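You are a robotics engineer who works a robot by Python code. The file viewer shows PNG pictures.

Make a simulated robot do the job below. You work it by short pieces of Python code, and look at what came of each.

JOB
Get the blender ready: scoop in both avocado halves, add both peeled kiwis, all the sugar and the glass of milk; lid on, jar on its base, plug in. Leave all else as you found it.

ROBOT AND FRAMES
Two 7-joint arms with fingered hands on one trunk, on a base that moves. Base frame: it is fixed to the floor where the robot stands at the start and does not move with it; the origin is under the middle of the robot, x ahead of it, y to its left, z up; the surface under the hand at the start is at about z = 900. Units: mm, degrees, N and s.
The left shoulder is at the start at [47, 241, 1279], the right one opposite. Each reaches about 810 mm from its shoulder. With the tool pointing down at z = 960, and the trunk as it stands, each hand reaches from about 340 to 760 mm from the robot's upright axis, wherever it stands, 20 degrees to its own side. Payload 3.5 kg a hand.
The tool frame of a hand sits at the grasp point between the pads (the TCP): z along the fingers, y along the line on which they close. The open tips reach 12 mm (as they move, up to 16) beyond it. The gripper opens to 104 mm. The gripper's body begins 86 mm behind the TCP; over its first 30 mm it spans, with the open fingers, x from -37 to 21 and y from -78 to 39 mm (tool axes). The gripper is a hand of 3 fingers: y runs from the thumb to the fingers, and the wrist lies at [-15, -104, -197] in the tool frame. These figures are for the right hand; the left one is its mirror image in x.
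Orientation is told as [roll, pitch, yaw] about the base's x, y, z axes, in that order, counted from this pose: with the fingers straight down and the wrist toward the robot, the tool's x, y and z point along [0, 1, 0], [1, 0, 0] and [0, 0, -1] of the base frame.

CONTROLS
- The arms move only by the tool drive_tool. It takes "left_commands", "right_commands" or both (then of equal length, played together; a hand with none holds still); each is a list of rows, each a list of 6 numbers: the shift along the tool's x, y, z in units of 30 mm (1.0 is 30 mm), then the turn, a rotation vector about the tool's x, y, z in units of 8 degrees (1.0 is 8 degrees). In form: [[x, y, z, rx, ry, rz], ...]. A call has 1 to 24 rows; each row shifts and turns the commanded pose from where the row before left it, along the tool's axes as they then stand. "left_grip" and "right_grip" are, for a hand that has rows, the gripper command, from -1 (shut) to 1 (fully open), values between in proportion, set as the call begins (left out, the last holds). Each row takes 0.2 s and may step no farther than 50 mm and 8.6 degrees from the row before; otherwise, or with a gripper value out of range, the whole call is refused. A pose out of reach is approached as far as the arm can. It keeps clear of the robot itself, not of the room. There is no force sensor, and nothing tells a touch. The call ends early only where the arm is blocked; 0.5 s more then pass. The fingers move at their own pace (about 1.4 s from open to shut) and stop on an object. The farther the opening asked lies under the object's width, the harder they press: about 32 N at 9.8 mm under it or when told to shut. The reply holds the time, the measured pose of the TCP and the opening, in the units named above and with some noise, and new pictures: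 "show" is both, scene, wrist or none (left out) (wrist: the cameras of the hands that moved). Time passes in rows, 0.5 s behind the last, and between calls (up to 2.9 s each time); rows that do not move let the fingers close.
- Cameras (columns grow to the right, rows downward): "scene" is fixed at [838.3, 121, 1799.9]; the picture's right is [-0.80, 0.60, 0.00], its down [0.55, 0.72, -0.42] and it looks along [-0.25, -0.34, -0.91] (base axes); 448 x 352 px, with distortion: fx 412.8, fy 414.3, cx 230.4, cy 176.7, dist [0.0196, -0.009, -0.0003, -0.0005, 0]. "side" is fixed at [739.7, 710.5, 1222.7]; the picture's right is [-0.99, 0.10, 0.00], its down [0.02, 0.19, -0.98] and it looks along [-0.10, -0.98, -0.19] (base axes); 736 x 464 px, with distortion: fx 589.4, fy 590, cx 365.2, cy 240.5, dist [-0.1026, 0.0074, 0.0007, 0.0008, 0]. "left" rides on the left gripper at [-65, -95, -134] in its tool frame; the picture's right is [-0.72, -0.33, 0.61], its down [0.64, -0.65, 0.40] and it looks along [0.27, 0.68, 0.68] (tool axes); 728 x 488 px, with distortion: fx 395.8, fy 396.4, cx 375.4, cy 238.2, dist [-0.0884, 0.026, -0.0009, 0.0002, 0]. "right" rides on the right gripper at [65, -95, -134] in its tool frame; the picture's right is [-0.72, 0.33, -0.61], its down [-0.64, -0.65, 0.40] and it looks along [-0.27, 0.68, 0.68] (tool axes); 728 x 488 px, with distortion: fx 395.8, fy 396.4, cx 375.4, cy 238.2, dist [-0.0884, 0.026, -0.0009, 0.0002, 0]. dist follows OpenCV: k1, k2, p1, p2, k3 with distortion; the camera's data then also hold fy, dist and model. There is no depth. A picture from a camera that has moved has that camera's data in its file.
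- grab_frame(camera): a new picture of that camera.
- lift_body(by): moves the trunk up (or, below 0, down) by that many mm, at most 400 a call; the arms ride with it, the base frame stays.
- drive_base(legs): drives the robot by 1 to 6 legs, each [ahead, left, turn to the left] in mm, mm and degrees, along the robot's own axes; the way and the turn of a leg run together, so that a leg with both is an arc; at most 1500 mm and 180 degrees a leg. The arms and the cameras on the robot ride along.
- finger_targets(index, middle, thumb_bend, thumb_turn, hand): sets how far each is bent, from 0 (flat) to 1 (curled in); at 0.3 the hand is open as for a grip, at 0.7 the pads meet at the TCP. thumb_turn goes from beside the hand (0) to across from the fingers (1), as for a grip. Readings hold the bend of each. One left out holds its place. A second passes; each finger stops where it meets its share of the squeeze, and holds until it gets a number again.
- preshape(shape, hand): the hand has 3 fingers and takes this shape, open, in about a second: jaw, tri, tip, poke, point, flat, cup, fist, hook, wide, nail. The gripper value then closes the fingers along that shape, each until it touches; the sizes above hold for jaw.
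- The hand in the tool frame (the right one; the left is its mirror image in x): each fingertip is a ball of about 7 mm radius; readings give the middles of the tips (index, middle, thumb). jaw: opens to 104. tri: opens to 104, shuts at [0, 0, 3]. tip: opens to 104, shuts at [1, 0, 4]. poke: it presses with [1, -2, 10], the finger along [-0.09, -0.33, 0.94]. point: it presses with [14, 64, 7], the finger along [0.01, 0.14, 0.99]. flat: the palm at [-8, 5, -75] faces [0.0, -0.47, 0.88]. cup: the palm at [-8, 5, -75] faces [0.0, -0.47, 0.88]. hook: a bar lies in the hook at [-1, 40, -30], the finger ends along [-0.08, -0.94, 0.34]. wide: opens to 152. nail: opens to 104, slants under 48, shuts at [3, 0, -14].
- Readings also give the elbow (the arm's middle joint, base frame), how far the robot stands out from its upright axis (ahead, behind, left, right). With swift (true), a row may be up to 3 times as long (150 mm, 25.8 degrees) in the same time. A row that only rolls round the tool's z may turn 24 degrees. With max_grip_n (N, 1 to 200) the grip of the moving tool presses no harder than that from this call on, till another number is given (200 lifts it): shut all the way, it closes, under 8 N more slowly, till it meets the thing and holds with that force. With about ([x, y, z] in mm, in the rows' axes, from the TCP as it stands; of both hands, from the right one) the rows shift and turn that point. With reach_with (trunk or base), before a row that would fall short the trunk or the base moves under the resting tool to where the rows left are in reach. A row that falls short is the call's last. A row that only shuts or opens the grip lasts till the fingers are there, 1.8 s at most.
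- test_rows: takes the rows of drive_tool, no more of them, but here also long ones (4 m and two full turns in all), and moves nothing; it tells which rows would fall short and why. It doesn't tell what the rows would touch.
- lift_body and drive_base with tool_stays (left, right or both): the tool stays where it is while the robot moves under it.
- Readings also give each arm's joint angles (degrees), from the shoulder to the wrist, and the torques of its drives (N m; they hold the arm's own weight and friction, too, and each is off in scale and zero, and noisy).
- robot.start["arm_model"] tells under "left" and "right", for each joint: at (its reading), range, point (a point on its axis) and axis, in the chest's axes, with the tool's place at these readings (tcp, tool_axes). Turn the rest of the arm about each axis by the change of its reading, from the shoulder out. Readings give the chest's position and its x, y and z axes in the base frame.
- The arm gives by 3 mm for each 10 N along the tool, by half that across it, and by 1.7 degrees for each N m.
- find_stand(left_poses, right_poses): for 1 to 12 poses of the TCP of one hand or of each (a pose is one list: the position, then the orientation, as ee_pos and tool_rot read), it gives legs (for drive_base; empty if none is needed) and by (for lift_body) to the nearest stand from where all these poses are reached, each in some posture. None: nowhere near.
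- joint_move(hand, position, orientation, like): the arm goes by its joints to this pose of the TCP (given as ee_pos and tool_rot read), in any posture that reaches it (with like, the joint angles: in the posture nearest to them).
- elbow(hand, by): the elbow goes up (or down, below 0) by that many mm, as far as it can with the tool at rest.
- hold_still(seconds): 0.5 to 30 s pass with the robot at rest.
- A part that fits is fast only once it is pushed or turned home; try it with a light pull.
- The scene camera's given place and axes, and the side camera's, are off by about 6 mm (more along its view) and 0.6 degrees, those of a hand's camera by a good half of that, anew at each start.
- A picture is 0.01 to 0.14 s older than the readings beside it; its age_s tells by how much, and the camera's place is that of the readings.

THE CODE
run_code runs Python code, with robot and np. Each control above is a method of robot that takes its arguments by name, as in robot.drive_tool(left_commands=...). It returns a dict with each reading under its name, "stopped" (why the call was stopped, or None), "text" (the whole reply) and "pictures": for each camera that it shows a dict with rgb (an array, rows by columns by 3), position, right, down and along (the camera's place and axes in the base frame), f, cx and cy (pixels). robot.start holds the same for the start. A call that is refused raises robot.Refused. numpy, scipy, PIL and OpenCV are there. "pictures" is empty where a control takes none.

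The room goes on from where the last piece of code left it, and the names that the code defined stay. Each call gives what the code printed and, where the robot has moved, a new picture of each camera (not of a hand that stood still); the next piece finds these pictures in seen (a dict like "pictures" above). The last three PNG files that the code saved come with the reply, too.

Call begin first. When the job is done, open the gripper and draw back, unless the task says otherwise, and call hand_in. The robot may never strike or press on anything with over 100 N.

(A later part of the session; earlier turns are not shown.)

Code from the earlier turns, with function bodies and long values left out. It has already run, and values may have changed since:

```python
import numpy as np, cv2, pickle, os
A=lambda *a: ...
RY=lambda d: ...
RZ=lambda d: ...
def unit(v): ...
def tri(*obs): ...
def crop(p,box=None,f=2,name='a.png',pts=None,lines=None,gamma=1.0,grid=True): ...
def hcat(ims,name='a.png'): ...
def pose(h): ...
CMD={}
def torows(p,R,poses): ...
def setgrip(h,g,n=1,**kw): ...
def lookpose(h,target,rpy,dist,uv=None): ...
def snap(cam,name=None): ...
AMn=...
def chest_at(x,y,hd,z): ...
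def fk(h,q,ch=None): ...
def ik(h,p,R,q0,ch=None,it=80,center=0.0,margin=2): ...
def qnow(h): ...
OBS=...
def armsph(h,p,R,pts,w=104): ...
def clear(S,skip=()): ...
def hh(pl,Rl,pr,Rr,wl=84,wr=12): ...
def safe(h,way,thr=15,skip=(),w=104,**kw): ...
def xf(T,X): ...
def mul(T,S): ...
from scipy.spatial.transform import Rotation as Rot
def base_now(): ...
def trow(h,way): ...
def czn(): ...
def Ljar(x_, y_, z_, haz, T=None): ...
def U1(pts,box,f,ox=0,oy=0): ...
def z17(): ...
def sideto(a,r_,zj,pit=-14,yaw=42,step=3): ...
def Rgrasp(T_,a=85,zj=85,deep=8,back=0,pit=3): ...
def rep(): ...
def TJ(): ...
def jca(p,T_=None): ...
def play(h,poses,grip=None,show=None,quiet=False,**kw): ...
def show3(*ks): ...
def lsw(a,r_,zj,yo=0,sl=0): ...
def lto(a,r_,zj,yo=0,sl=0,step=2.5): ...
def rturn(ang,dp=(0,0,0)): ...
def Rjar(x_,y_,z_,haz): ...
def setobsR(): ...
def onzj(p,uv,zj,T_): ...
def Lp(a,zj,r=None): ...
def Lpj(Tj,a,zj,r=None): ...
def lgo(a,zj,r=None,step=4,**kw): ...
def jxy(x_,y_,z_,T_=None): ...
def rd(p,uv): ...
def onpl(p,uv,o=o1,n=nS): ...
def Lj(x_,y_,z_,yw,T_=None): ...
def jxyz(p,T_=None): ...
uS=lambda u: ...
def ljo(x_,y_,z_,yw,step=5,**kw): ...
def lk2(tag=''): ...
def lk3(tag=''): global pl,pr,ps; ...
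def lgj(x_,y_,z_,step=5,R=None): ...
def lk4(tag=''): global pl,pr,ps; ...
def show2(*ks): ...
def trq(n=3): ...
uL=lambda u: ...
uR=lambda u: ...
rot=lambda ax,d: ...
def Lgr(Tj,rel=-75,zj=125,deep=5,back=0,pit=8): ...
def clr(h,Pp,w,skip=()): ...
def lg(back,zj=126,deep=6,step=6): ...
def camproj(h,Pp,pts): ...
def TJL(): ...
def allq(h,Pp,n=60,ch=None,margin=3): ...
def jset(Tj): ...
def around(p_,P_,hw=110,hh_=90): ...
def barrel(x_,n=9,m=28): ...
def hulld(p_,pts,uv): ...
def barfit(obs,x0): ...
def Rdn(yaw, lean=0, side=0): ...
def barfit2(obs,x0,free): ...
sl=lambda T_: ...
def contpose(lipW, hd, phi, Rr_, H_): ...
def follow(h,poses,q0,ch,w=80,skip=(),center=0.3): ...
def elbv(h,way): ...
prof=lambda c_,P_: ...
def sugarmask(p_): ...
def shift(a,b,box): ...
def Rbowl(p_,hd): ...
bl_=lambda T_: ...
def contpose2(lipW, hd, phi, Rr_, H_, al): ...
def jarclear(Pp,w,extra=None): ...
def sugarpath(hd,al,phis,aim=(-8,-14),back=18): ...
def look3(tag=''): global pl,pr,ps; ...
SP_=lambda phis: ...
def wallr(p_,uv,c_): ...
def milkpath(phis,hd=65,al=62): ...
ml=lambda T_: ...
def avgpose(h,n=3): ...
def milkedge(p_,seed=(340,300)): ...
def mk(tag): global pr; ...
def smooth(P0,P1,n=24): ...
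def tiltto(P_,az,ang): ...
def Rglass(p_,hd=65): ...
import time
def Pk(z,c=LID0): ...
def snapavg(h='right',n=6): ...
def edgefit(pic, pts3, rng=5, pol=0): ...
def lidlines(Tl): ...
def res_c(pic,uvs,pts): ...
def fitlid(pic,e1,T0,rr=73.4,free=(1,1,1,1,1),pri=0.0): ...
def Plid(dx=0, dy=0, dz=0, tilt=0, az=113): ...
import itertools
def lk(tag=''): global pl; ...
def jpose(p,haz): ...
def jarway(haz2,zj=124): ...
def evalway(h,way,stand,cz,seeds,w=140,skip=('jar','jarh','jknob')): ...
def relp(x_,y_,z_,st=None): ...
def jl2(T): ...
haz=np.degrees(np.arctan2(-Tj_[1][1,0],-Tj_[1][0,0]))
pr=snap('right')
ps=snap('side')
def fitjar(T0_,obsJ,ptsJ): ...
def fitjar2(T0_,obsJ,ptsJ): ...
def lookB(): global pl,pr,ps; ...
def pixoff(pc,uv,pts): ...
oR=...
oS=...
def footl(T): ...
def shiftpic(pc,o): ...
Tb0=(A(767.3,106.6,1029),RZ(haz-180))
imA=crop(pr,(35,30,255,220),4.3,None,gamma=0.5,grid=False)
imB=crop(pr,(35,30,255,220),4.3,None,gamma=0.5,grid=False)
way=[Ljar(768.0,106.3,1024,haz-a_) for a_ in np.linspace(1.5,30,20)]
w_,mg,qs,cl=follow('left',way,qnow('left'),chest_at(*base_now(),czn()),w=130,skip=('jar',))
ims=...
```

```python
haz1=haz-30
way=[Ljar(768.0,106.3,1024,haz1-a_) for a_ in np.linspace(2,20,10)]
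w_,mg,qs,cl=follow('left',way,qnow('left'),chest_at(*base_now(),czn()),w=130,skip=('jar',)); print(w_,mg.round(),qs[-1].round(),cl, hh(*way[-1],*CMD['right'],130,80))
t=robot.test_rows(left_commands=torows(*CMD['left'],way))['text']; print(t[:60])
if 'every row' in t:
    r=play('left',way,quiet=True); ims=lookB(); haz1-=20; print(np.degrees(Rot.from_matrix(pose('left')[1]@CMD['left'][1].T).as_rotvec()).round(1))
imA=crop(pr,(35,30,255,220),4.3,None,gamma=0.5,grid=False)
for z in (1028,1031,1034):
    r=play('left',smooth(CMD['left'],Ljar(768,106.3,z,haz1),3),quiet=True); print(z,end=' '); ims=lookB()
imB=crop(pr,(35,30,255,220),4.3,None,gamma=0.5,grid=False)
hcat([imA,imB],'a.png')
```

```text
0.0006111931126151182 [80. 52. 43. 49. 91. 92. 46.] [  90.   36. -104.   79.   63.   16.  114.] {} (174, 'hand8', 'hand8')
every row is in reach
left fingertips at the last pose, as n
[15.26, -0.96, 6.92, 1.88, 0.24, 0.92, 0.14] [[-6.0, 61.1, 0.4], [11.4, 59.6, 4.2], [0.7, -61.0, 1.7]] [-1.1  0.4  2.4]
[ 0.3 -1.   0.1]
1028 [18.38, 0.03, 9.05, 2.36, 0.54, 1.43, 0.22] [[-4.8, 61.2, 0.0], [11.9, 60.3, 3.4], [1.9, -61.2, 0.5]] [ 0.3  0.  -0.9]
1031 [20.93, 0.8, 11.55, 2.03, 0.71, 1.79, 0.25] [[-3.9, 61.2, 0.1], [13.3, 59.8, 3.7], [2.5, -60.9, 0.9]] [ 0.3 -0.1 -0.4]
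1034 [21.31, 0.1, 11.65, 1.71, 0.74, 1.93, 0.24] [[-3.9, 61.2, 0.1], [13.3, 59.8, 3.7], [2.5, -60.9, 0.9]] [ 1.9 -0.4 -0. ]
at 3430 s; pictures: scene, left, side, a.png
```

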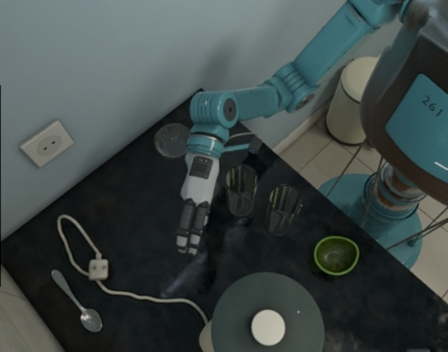

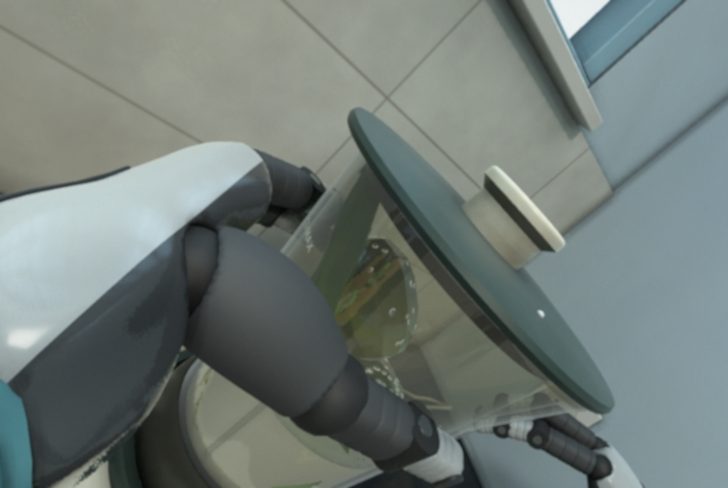

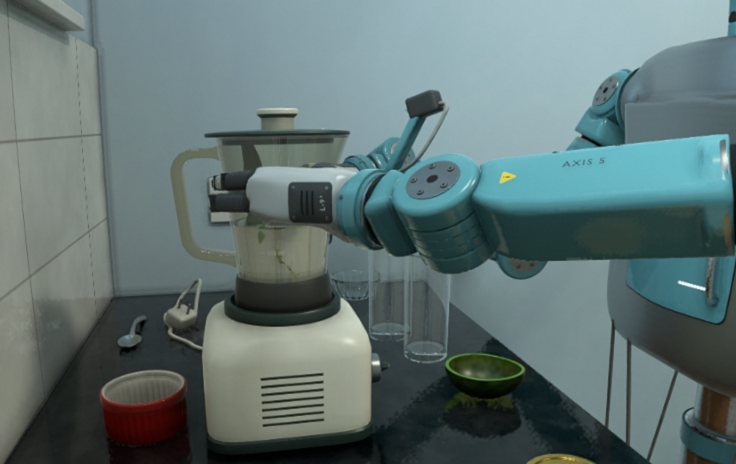

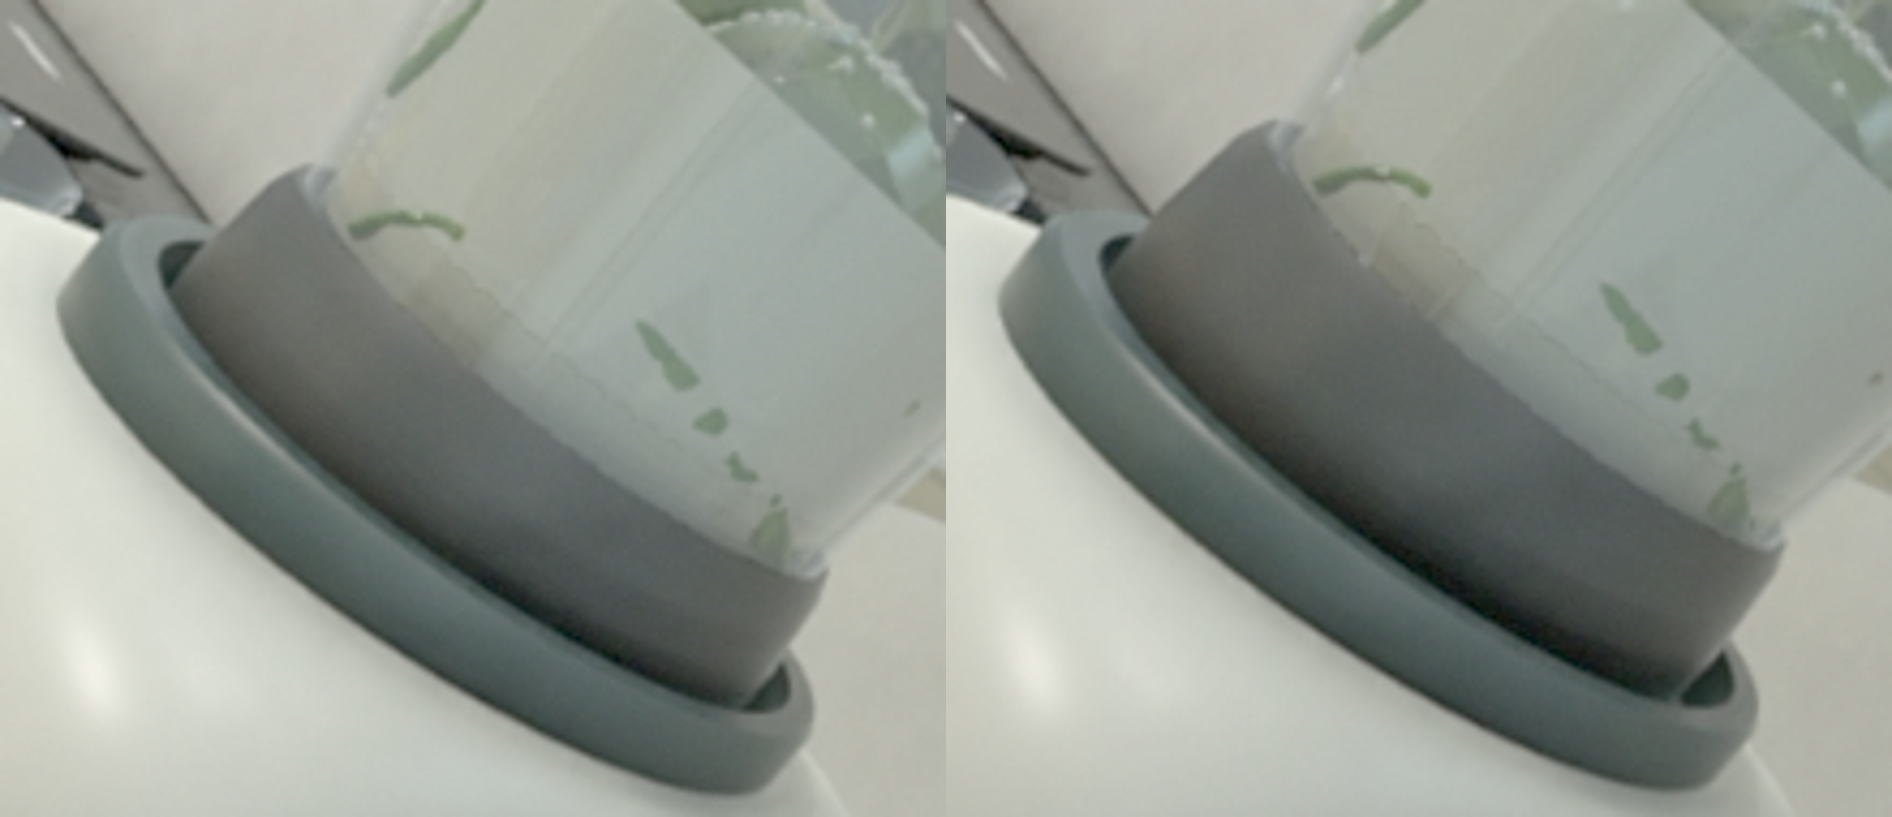

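```python
r=play('left',smooth(CMD['left'],Ljar(769.5,105.0,1025.5,haz1),6),quiet=True); ims=lookB()
way=[Ljar(769.5-1.0*t,105.0+0.8*t,1025.5,haz1+t*45) for t in np.linspace(0.04,1,22)]
t=robot.test_rows(left_commands=torows(*CMD['left'],way))['text']; print(t[:60])
r=play('left',way); haz2=haz1+45
r=play('left',smooth(CMD['left'],Ljar(768.5,105.8,1023.5,haz2),3),quiet=True); ims=lookB(); print(qnow('left'))
Tb0=(A(767.3,106.6,1029),RZ(haz2-180))
crop(shiftpic(ps,oS),(215,250,350,335),10,'a.png',gamma=0.6,lines=footl(Tb0)[1:])
crop(shiftpic(pr,oR),(35,30,255,220),6,'b.png',gamma=0.5,lines=footl(Tb0)[1:])
```

```text
[16.53, -0.4, 8.1, 2.27, 0.48, 1.01, 0.09] [[-4.5, 61.4, -0.4], [13.3, 59.8, 3.7], [0.7, -61.0, 1.4]] [-1.1  1.6  2.3]
every row is in reach
left fingertips at the last pose, as n
left at [ 763.8  106.4 1154. ] [-87.9   0.8  52.6] w 101.3 err [ 0.25 -0.5   2.16] [ 0.16 -0.45 -0.21]
[13.05, -1.47, 4.28, 5.08, -0.77, 0.99, 0.2] [[-5.0, 60.7, 0.2], [11.4, 58.8, 4.4], [-0.2, -60.4, 1.6]] [-0.3 -0.9  3.7]
[ 42.6  12.8 -43.6 101.7 -26.4 -54.8 142.3]
at 3441 s; pictures: scene, left, side, a.png, b.png
```

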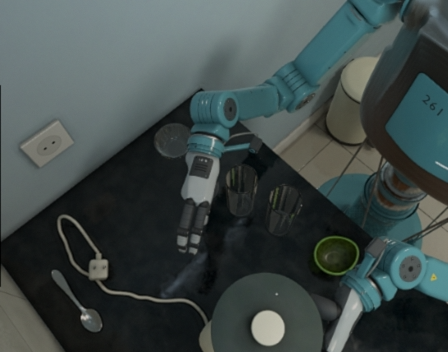

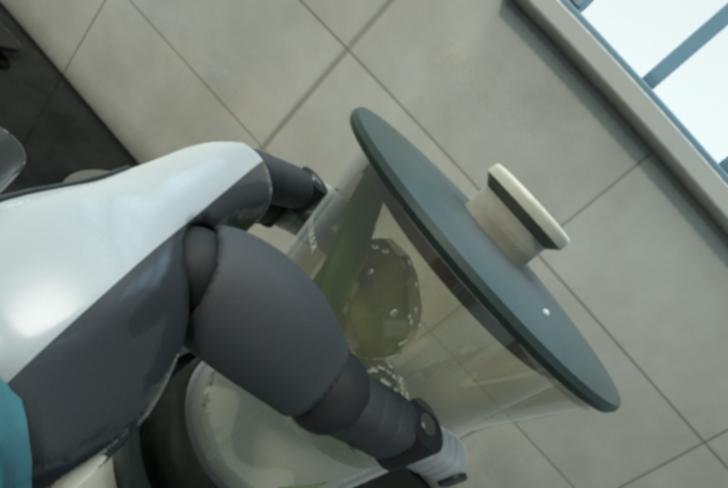

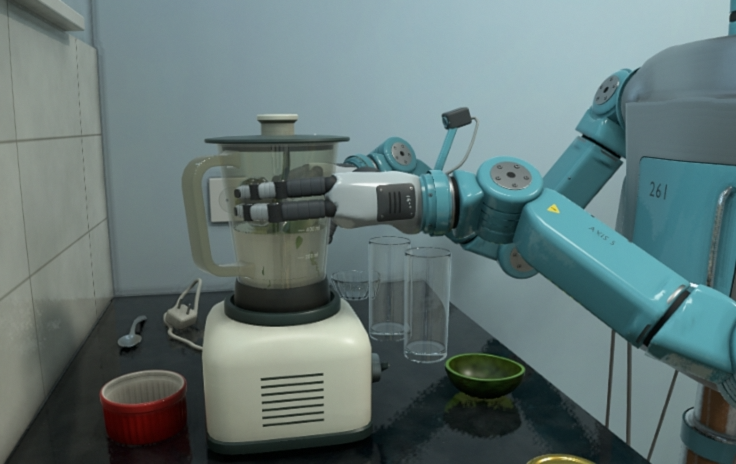

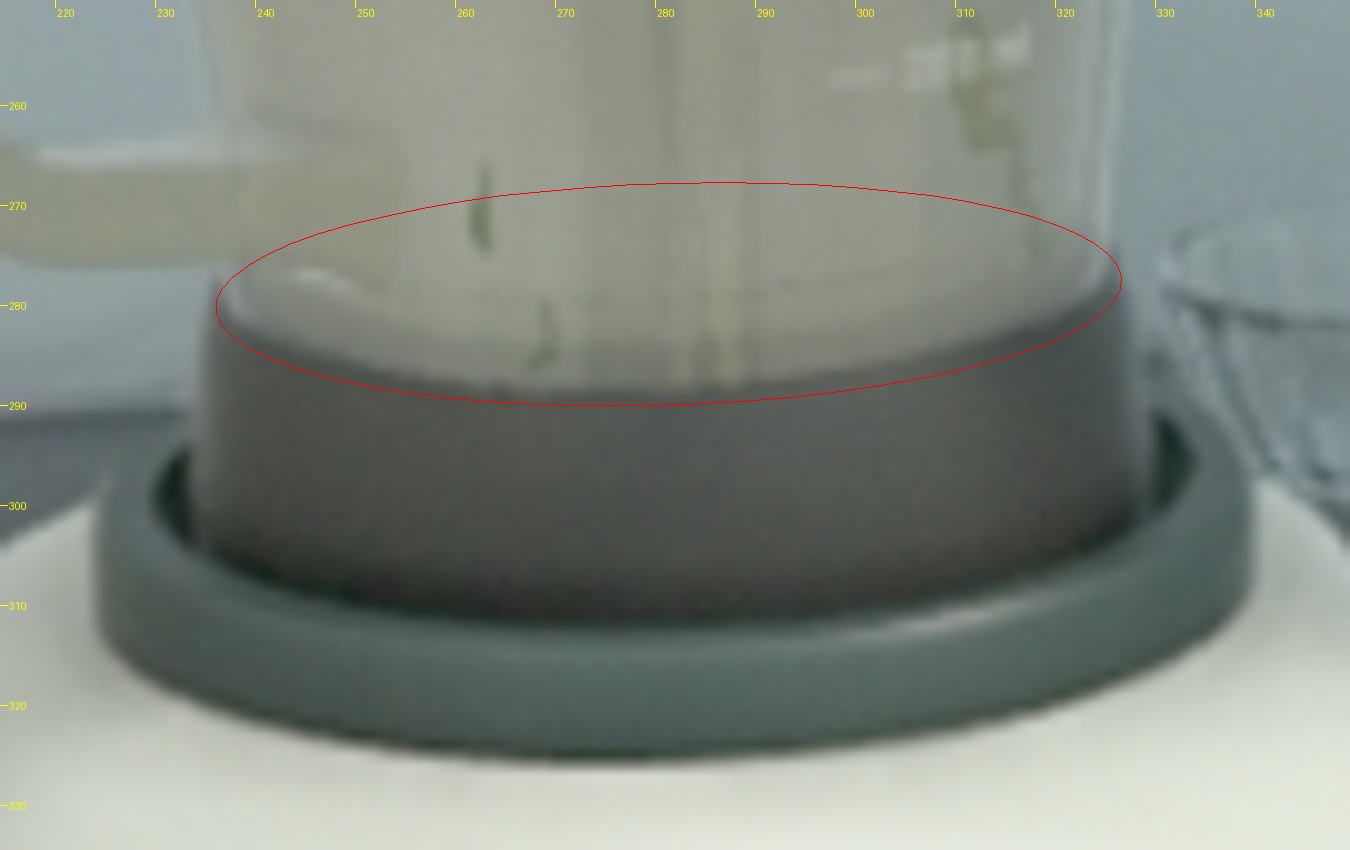

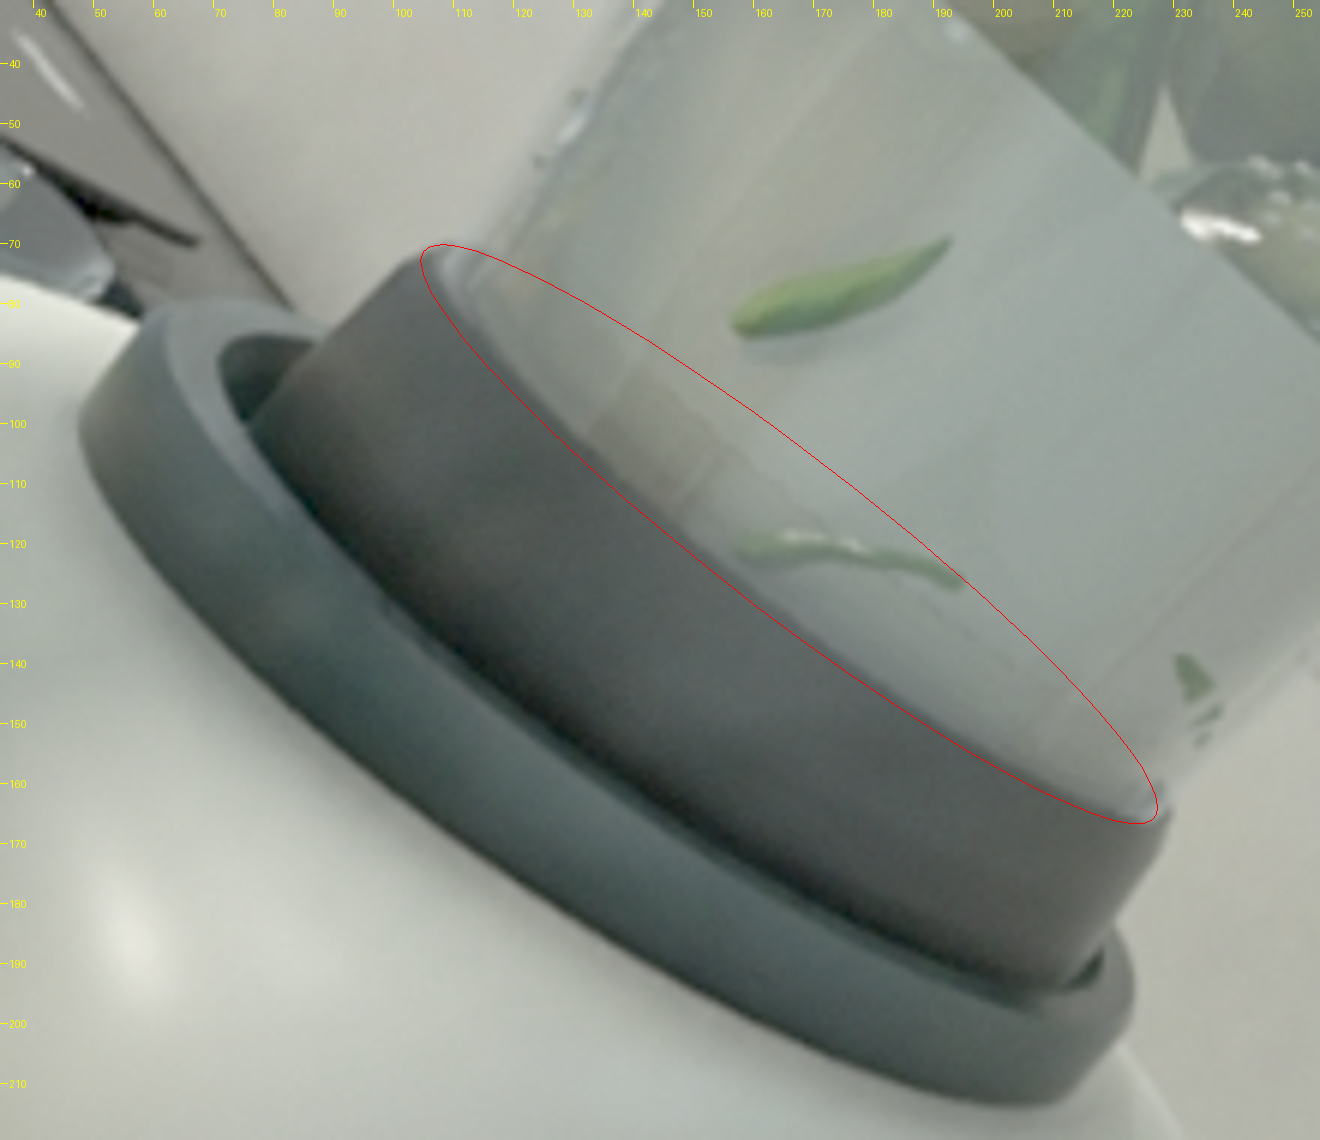

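```python
r=setgrip('left',-1,3,max_grip_n=12); r=setgrip('left',-1,3,max_grip_n=4)
r=setgrip('left',0.65,3); r=setgrip('left',1,3); print(r['left_fingertips'])
p,R=CMD['left']; bk=-unit(A(R[0,2],R[1,2],0))
way=[(p+bk*120+A(0,0,5),R)]
print(trow('left',way)[:60])
r=play('left',smooth(CMD['left'],way[0],12))
ims=lookB(); hcat(ims,'a.png')
crop(shiftpic(pr,oR),(35,30,255,220),6,'b.png',gamma=0.5,lines=footl(Tb0)[1:])
```

```text
left at [ 761.1  107.6 1153. ] [-87.9   0.9  52.7] w 100.6 err [-2.45  0.7   3.16] [ 0.08 -0.39 -0.11]
left at [ 761.6  107.9 1153.2] [-87.9   0.9  52.7] w 110.2 err [-1.95  1.    3.36] [ 0.08 -0.39 -0.11]
left at [ 765.   107.8 1151.4] [-87.9   1.1  52.8] w 124.4 err [1.45 0.9  1.56] [-0.08 -0.27 -0.01]
left at [ 763.9  106.7 1149.5] [-87.9   1.1  52.8] w 150.8 err [ 0.35 -0.2  -0.34] [-0.08 -0.27 -0.01]
[[-6.2, 82.9, -14.2], [11.5, 83.4, -13.1], [-0.3, -84.0, -16.8]]
every row is in reach
left fingertips at the last pose, as n
left at [ 668.2  180.2 1154.8] [-87.9   1.1  52.8] w 150.8 err [ 0.18  0.69 -0.04] [-0.08 -0.27 -0.01]
[8.77, 1.92, 3.89, 4.04, -0.74, 0.57, -0.11] [[-6.2, 82.9, -14.2], [11.5, 83.4, -13.1], [-0.3, -84.0, -16.8]] [ 0.2  0.7 -0. ]
at 3452 s; pictures: scene, left, side, a.png, b.png
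```

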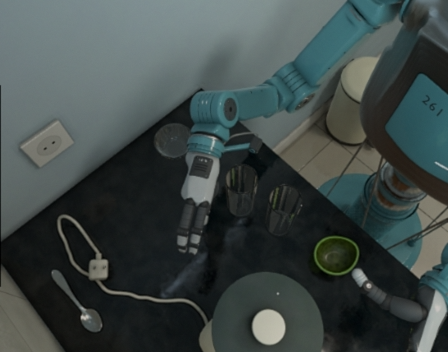

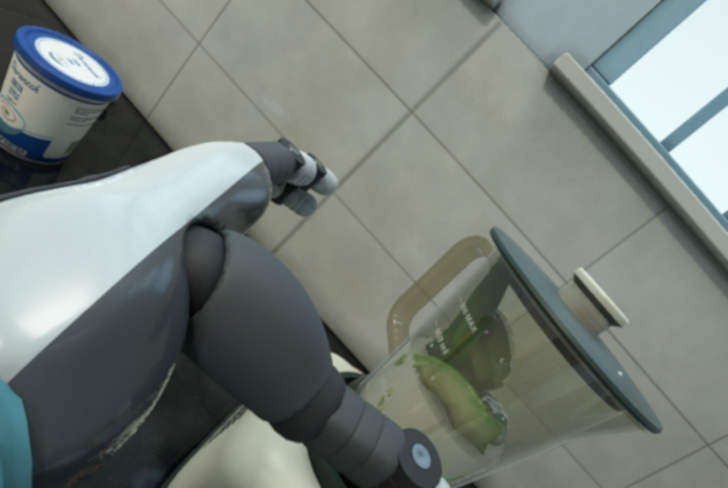

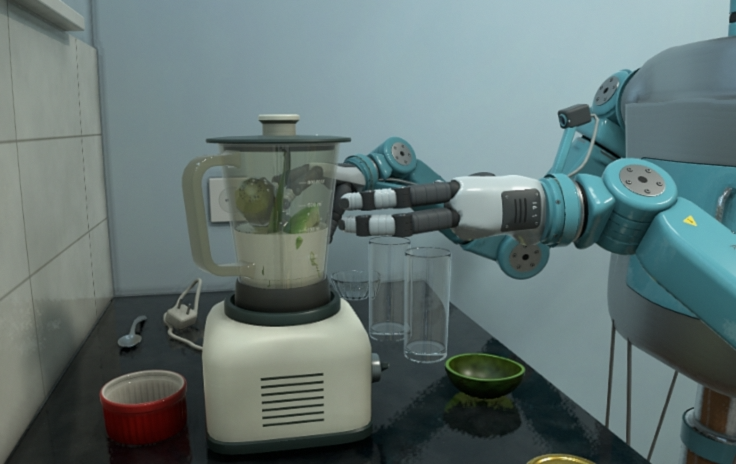

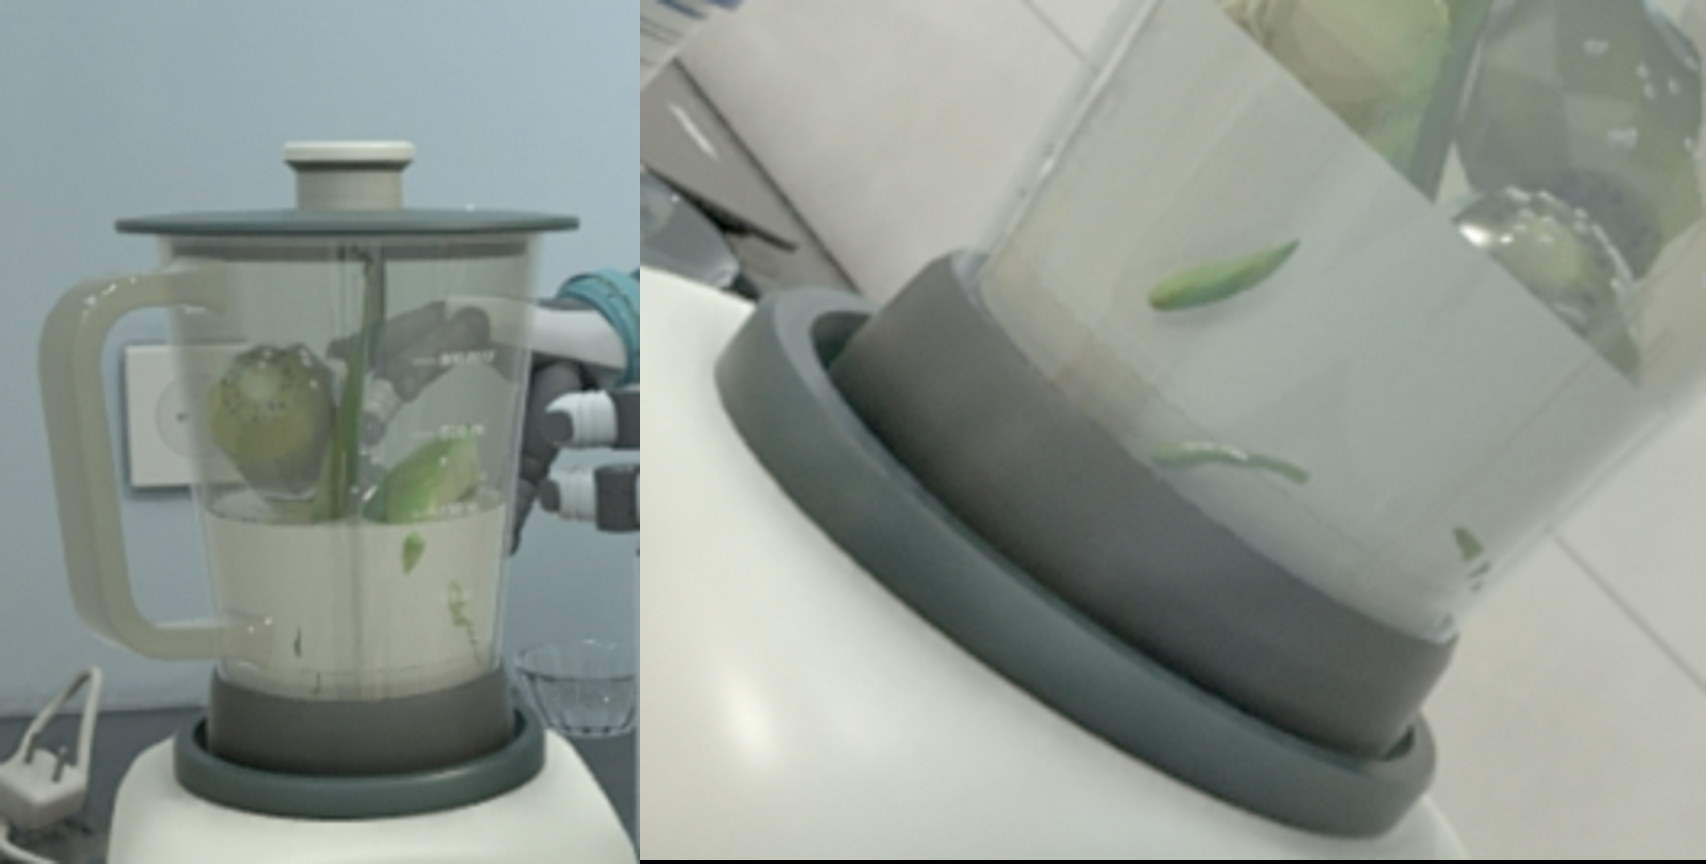

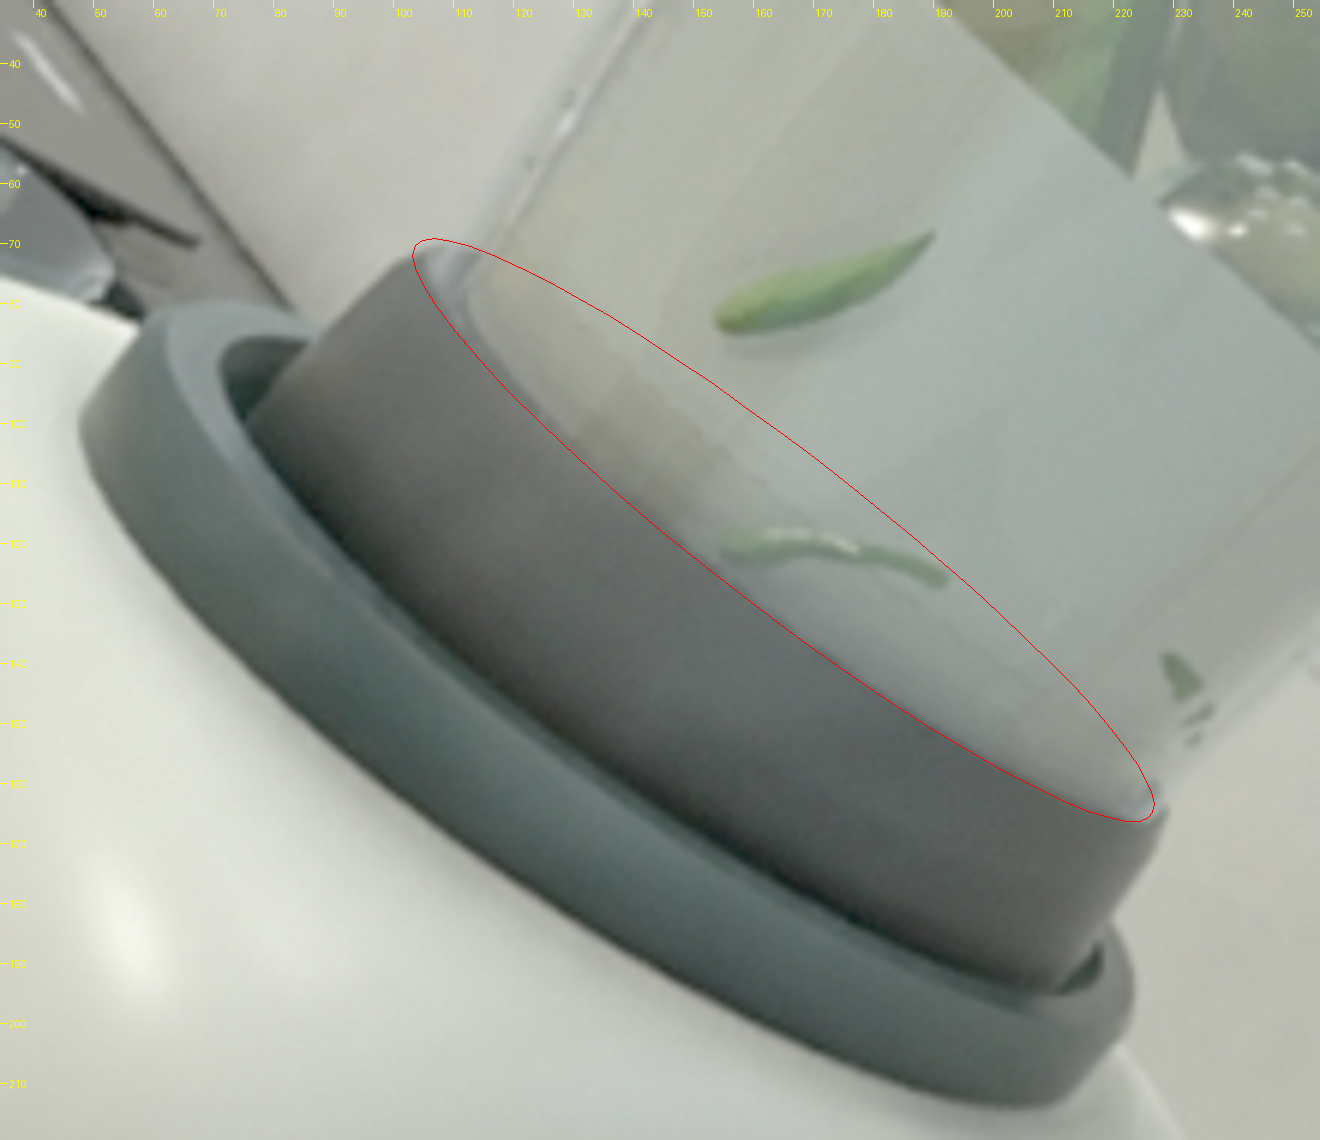

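```python
OBS['jar']=(767.3,106.6,75,1232); OBS['jarh']=(767.3+100*np.cos(np.radians(38)),106.6+100*np.sin(np.radians(38)),16,1195)
PLG=A(943,-203,918)
def views(h,tg,Rs,uvs,ds,elr=(-90,5),w=80,mc0=25,q0=None,other=True):
    res=[]; st_=base_now(); ch=chest_at(*st_,czn()); oh='left' if h=='right' else 'right'
    for key,R_ in Rs:
        for uv in uvs:
            for d_ in ds:
                Pl=lookpose(h,A(tg),R_,d_,uv); cam=Pl[0]+R_@A(65 if h=='right' else -65,-95,-134); v=unit(A(tg)-cam); el=np.degrees(np.arcsin(v[2]))
                if not (elr[0]<el<elr[1]): continue
                if min(v_[0] for v_ in clear(armsph(h,*Pl,None,w)).values())<mc0: continue
                if other and (hh(*CMD['left'],*Pl,104,w) if h=='right' else hh(*Pl,*CMD['right'],w,104))[0]<40: continue
                q_,e_=ik(h,*Pl,qnow(h) if q0 is None else q0,ch,it=60)
                if e_>1: continue
                pts=fk(h,q_,ch)[2]; cl=clear(armsph(h,*Pl,pts,w)); mc=min(v_[0] for v_ in cl.values())
                ahead=(RZ(-st_[2])@(pts[5]-A(*st_[:2],0)))[0]
                if mc>=mc0 and ahead>230: res.append((Pl,key,uv,d_,round(np.degrees(np.arctan2(-v[1],-v[0]))%360),round(el),mc,np.round(q_).astype(int).tolist()))
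    res.sort(key=lambda o:(o[4]//15,o[5]))
    for i,o in enumerate(res[:60]): print(i,o[0][0].round(),*o[1:])
    return res
res=views('right',PLG,[((y_,l_,s_),Rdn(y_,l_,s_)) for y_ in (-60,-30,0,30,60) for l_ in (-10,10,30) for s_ in (-25,0,25)],[(235,200)],(220,260))
```

```text
0 [ 841. -180.  982.] (-60, 10, 0) (235, 200) 260 124 -44 48 [78, -12, 16, 15, -65, -76, 80]
1 [ 829. -209.  963.] (-60, -10, 25) (235, 200) 260 160 -53 28 [54, -14, 26, 67, -36, -74, 56]
2 [ 843. -234.  982.] (-30, 10, 0) (235, 200) 260 154 -44 28 [53, -4, 7, 64, -31, -71, 30]
3 [ 896. -253.  982.] (0, 10, -25) (235, 200) 220 157 -39 28 [66, 4, -9, 38, -22, -55, 9]
4 [ 868. -241. 1007.] (0, 10, -25) (235, 200) 260 157 -39 46 [59, 5, -10, 58, -19, -67, 6]
5 [ 872. -280.  982.] (0, 10, 0) (235, 200) 260 184 -44 29 [58, 14, 0, 54, 12, -60, -4]
6 [ 927. -270.  982.] (30, 10, -25) (235, 200) 220 187 -39 29 [77, 12, -12, 15, 26, -35, -46]
7 [ 897. -273. 1007.] (30, 10, -25) (235, 200) 260 187 -39 51 [61, 17, -12, 51, 22, -53, -34]
8 [ 911. -279.  962.] (30, 30, -25) (235, 200) 220 191 -21 27 [50, 16, -1, 49, 40, -27, -53]
9 [ 874. -286.  976.] (30, 30, -25) (235, 200) 260 191 -21 41 [41, 17, 2, 68, 33, -36, -44]
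at 3452 s; pictures: none, as the robot has not moved
```

```python
PV=[]
for i in (9,7,2):
    Pl=res[i][0]; way=[(A(800,-220,1080),Pl[1]),Pl] if i==9 else [(Pl[0]+A(0,0,15),Pl[1]),Pl]
    safe('right',way,thr=12,w=80); PV.append(snap('right'))
hcat([crop(p_,(165,125,305,275),4.6,None,gamma=0.9) for p_ in PV],'a.png')
print(qnow('right'))
```

```text
right at [ 869.7 -286.7  974.6] [-25.2 -29.9  29.8] w 80.8 err [-4.54 -0.25 -1.31] [-0.2  0.  -0.3]
right at [ 894.4 -273.6 1004.9] [-25.  -10.1  29.8] w 80.8 err [-2.29 -0.11 -2.16] [ 0.05 -0.09 -0.2 ]
right at [ 841.  -233.6  980.9] [ -0.1 -10.  -30.1] w 80.8 err [-2.1   0.56 -1.09] [-0.09  0.05 -0.12]
[ 55.9  12.6 -22.1  63.9  -8.4 -76.8  47.3]
at 3464 s; pictures: scene, right, side, a.png
```

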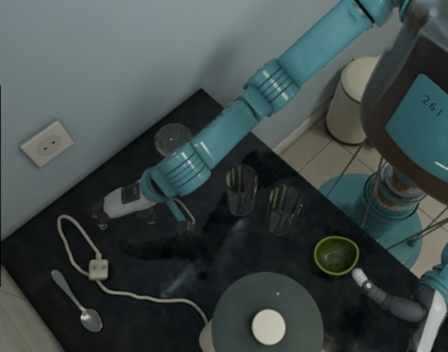

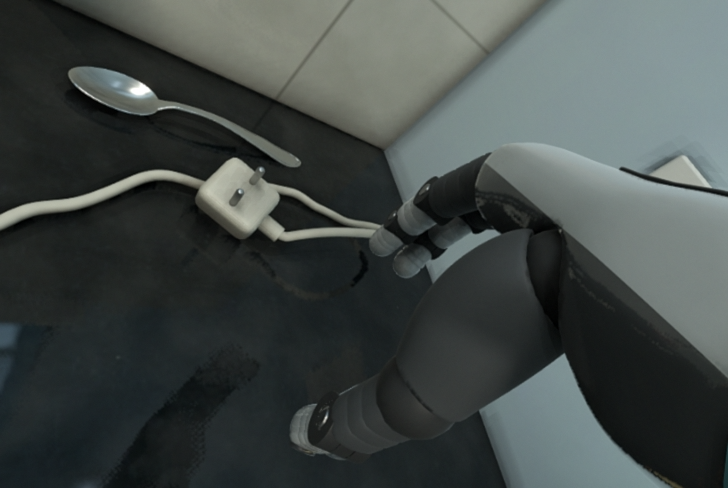

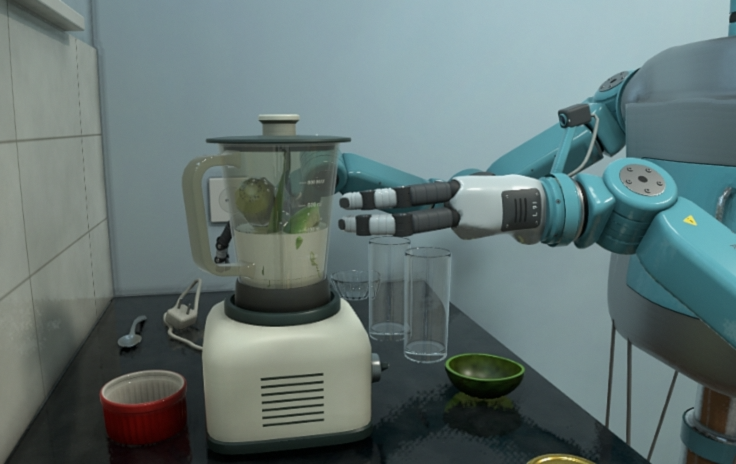

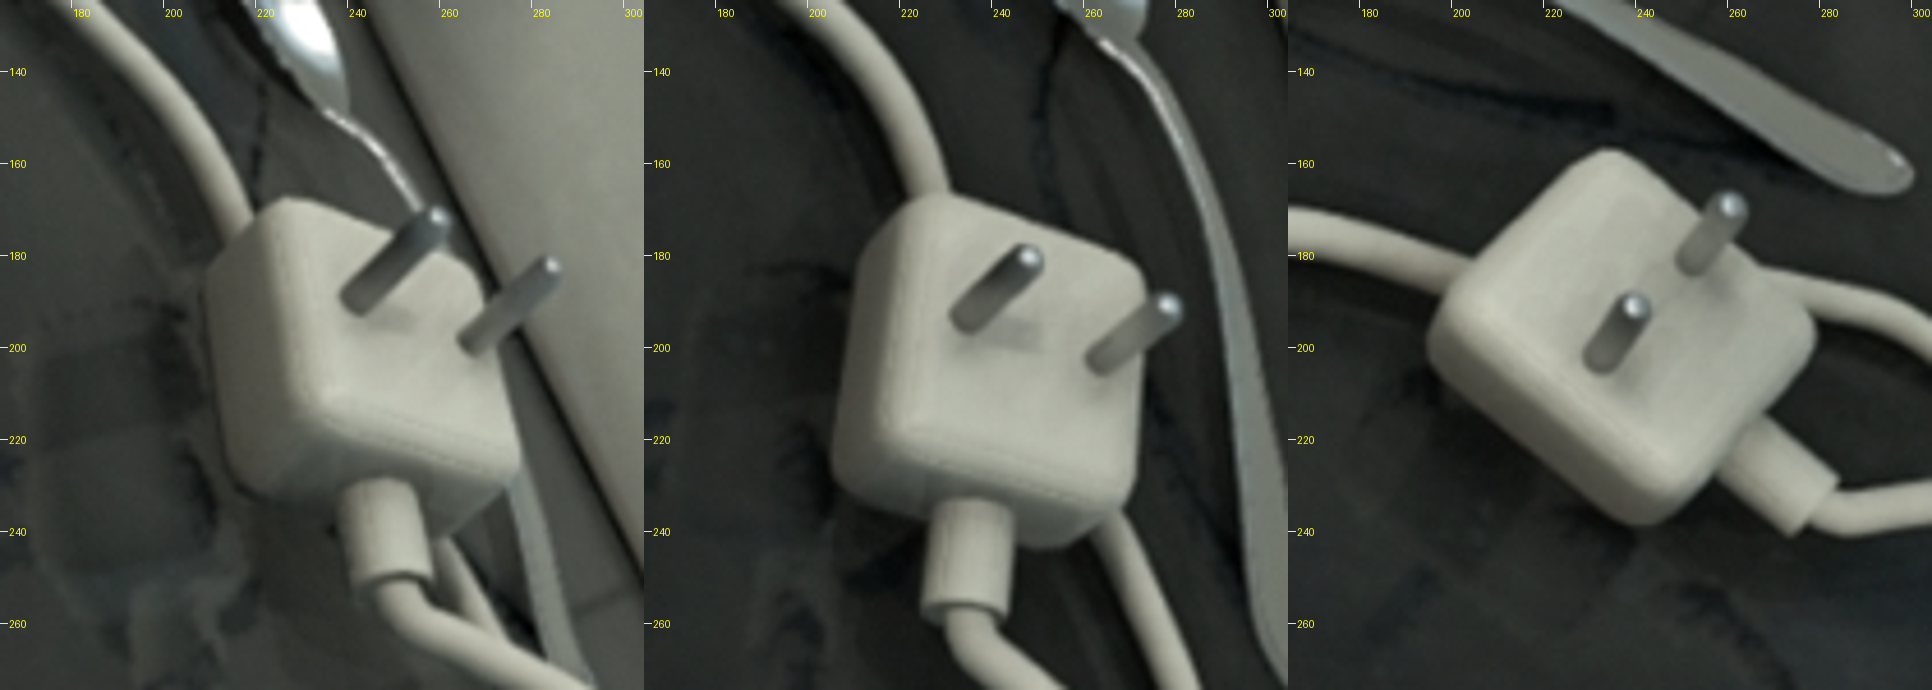

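```python
bx=(165,125,305,275)
D_={'t1':[(436,216),(384,258),(345,305)],'b1':[(355,300),(322,320),(313,360)],'t2':[(550,267),(522,306),(441,206)],'b2':[(472,342),(456,362),(403,262)],'re':[(392,585),(321,610),(524,508)]}
Q_={k:tri(*[(p_,U1([uv],bx,4.6)[0]) for p_,uv in zip(PV,v)]) for k,v in D_.items()}
for k,v in Q_.items(): print(k,v)
Q_={k:v[0] for k,v in Q_.items()}
o_=(Q_['b1']+Q_['b2'])/2; ez=unit(Q_['t1']+Q_['t2']-2*o_); ey=Q_['b2']+Q_['t2']-Q_['b1']-Q_['t1']; ey=unit(ey-ez*(ey@ez)); ex=np.cross(ey,ez)
TP0=(o_,np.c_[ex,ey,ez]); print(TP0,'relief end',(Q_['re']-o_)@TP0[1],'pin',np.linalg.norm((Q_['t1']+Q_['t2'])/2-o_))
def pluglines(T,hx=20,hy=18.5,d=22,cx=0):
    sq=lambda z:A([[cx+hx,hy,z],[cx-hx,hy,z],[cx-hx,-hy,z],[cx+hx,-hy,z],[cx+hx,hy,z]])
    return [xf(T,sq(0)),xf(T,sq(-d)),xf(T,A([[0,9.5,0],[0,9.5,18]])),xf(T,A([[0,-9.5,0],[0,-9.5,18]]))]
hcat([crop(p_,bx,4.6,None,gamma=0.9,lines=pluglines(TP0)) for p_ in PV],'a.png')
```

```text
t1 (array([ 928.71, -194.53,  941.27]), [0.1, 0.3, 0.3])
b1 (array([ 933.86, -198.29,  925.18]), [0.1, 0.5, 0.6])
t2 (array([ 944.  , -203.48,  948.16]), [0.1, 0.4, 0.3])
b2 (array([ 949.2 , -207.01,  932.29]), [0.2, 0.4, 0.6])
re (array([ 928.85, -233.95,  916.04]), [0.2, 0.8, 0.6])
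(array([ 941.53, -202.65,  928.73]), array([[-0.51,  0.81, -0.3 ],
       [-0.86, -0.46,  0.21],
       [ 0.03,  0.37,  0.93]])) relief end [ 32.98  -0.32 -14.62] pin 17.18689757257734
at 3464 s; pictures: a.png
```

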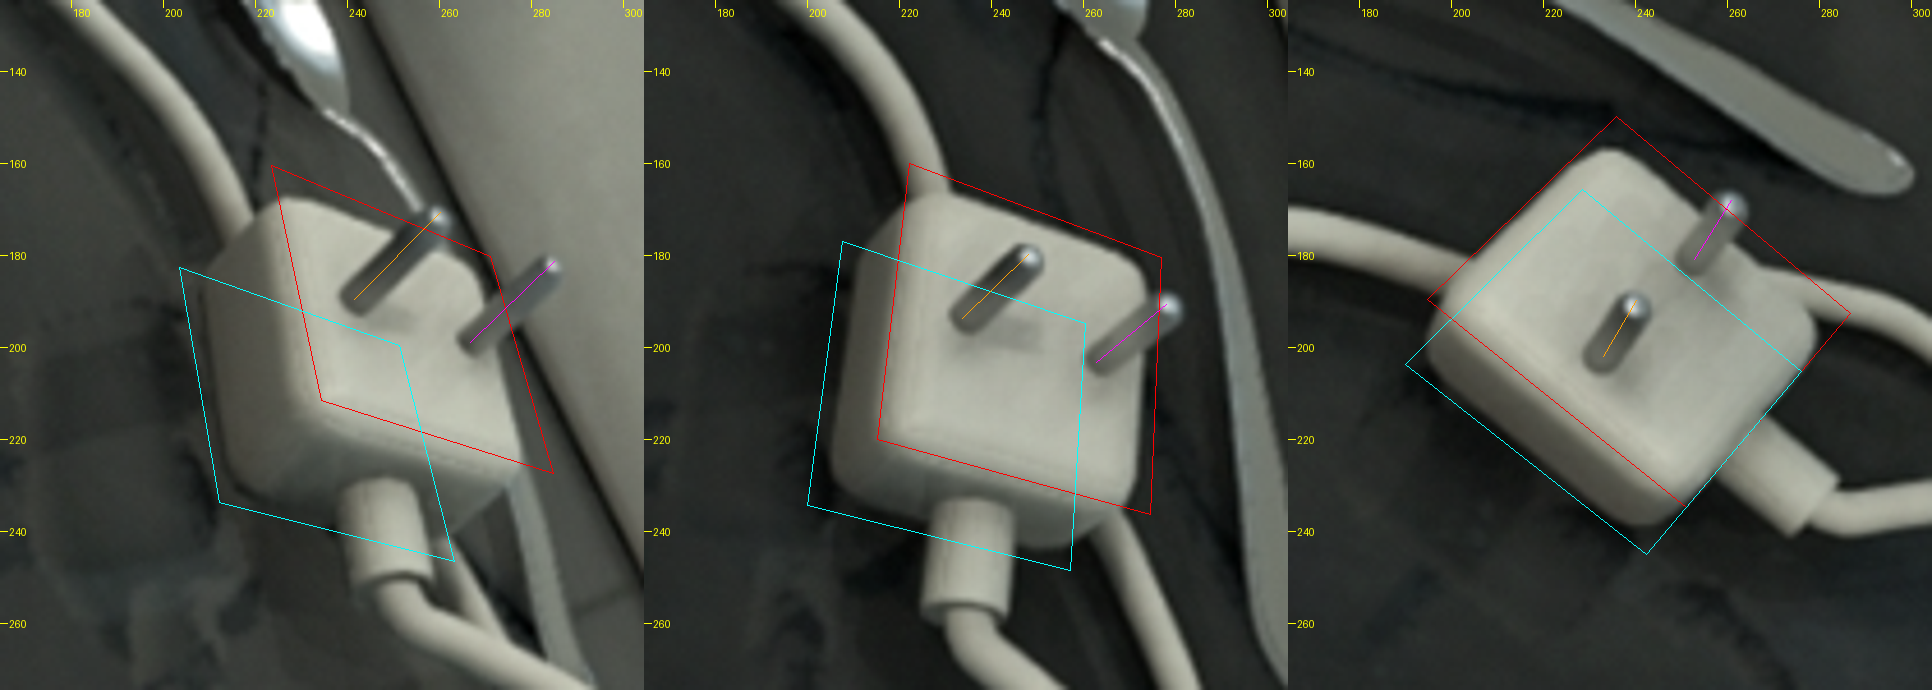

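```python
t0=time.time()
OBS.pop('plug',None)
UU=RZ(6.85)@A(1,0,0); VV=RZ(6.85)@A(0,1,0)
SOC=A(882.85,-415.95,1079); TS=(SOC,np.c_[A(0,0,-1),UU,-VV])
def RonP(pit=0,c=-6,z=-7):   # right hand in plug frame
    R_=RY(pit)@np.c_[A(-1,0,0),A(0,1,0),A(0,0,-1)]; return (A(c,0,z)-R_[:,2]*3.5,R_)
def LonP(pit=0,c=2.5,z=-18.5):
    R_=RY(pit); return (A(c,0,z)-R_[:,2]*3.5,R_)
def ev(h,Pp,st,q0,w=50,skip=()):
    ch=chest_at(*st,1259); q_,e_=ik(h,*Pp,q0,ch,it=50); pts=fk(h,q_,ch)[2]; cl=clear(armsph(h,*Pp,pts,w),skip)
    k=min(cl,key=lambda k:cl[k][0]); rg=AMn[h]['rng']; mg=np.minimum(q_-rg[:,0],rg[:,1]-q_).min()
    return round(float(e_),1),(k,)+cl[k],int(mg),q_.round().astype(int).tolist()
cords=tuple('cord%d'%i for i in range(5))
stands=[(175,-90,0),(175,-90,15),(180,-130,0),(170,-40,10),(175,-90,-12)]
for st in stands:
    print(st,'pick',ev('right',mul(TP0,RonP()),st,qnow('right'),skip=cords+('counter',)))
    for pit in (0,20): print('   ins',pit,ev('left',mul(TS,LonP(pit)),st,[60,10,-60,70,40,-30,90],skip=('wallR',)))
print(time.time()-t0)
HO=[]
for st in stands[:3]:
  for p_ in [(800,-200,1150),(860,-200,1100),(860,-220,1200),(760,-220,1180)]:
    for yw,el,rl in itertools.product((-25,0,25),(25,45,65),(-20,0,20)):
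        Tp=(A(p_),RZ(yw)@rot(UU,-el)@TS[1]@RZ(rl))
        Lp=mul(Tp,LonP(15)); Rp=mul(Tp,RonP())
        if min(v[0] for v in clear(armsph('left',*Lp,None,50)+armsph('right',*Rp,None,40),cords).values())<25: continue
        a_=ev('left',Lp,st,[60,10,-60,70,40,-30,90],skip=cords)
        if a_[0]>1 or a_[1][1]<20: continue
        b_=ev('right',Rp,st,[50,15,-10,90,30,-60,0],skip=cords)
        if b_[0]>1 or b_[1][1]<20: continue
        HO.append((min(a_[1][1],b_[1][1]),st,p_,(yw,el,rl),Tp,a_,b_))
    if time.time()-t0>50: break
HO.sort(key=lambda o:-o[0]); print(len(HO),time.time()-t0)
for o in HO[:14]: print(o[:4],o[4][1][:,2].round(2),o[5][1:],o[6][1:])
```

```text
(175, -90, 0) pick (52.2, ('spoon', 19, 'hand8'), 2, [75, -17, -32, 4, -35, -50, 81])
   ins 0 (90.8, ('glass1', 30, 'fore0.8'), 2, [75, -21, -79, 22, 101, 8, 54])
   ins 20 (75.1, ('glass1', 60, 'fore0.8'), 2, [80, -21, -88, 26, 31, -9, 125])
(175, -90, 15) pick (0.0, ('glass1', 10, 'fore0.4'), 26, [61, 3, -29, 36, -30, -64, 74])
   ins 0 (215.6, ('base', 39, 'fore1.0'), 2, [78, -21, -95, 28, 110, 10, 56])
   ins 20 (215.6, ('jar', 54, 'fore1.0'), 2, [77, -21, -82, 30, 48, -13, 98])
(180, -130, 0) pick (62.4, ('spoon', 19, 'hand8'), 2, [75, -20, -34, 4, -35, -53, 83])
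   ins 0 (119.3, ('glass1', 53, 'fore0.6'), 2, [80, -21, -124, 4, 76, 18, 129])
   ins 20 (47.9, ('glass1', 66, 'fore0.8'), 2, [82, -21, -96, 21, 59, -5, 106])
(170, -40, 10) pick (0.2, ('glass1', 19, 'fore0.4'), 21, [66, 1, -31, 24, -30, -55, 74])
   ins 0 (179.1, ('glass1', 39, 'fore1.0'), 2, [76, -21, -90, 43, -18, -13, 170])
   ins 20 (224.0, ('jar', 46, 'fore1.0'), 2, [78, -21, -79, 30, 28, -15, 117])
(175, -90, -12) pick (135.7, ('spoon', 19, 'hand8'), 2, [72, -21, -37, 9, -34, -50, 78])
   ins 0 (53.0, ('glass1', 47, 'fore0.8'), 6, [81, -17, -105, 13, 80, 17, 107])
   ins 20 (20.8, ('glass1', 69, 'fore0.6'), 3, [84, -19, -110, 11, 98, -2, 84])
1.1294772624969482
0 6.742696523666382
at 3464 s; pictures: none, as the robot has not moved
```

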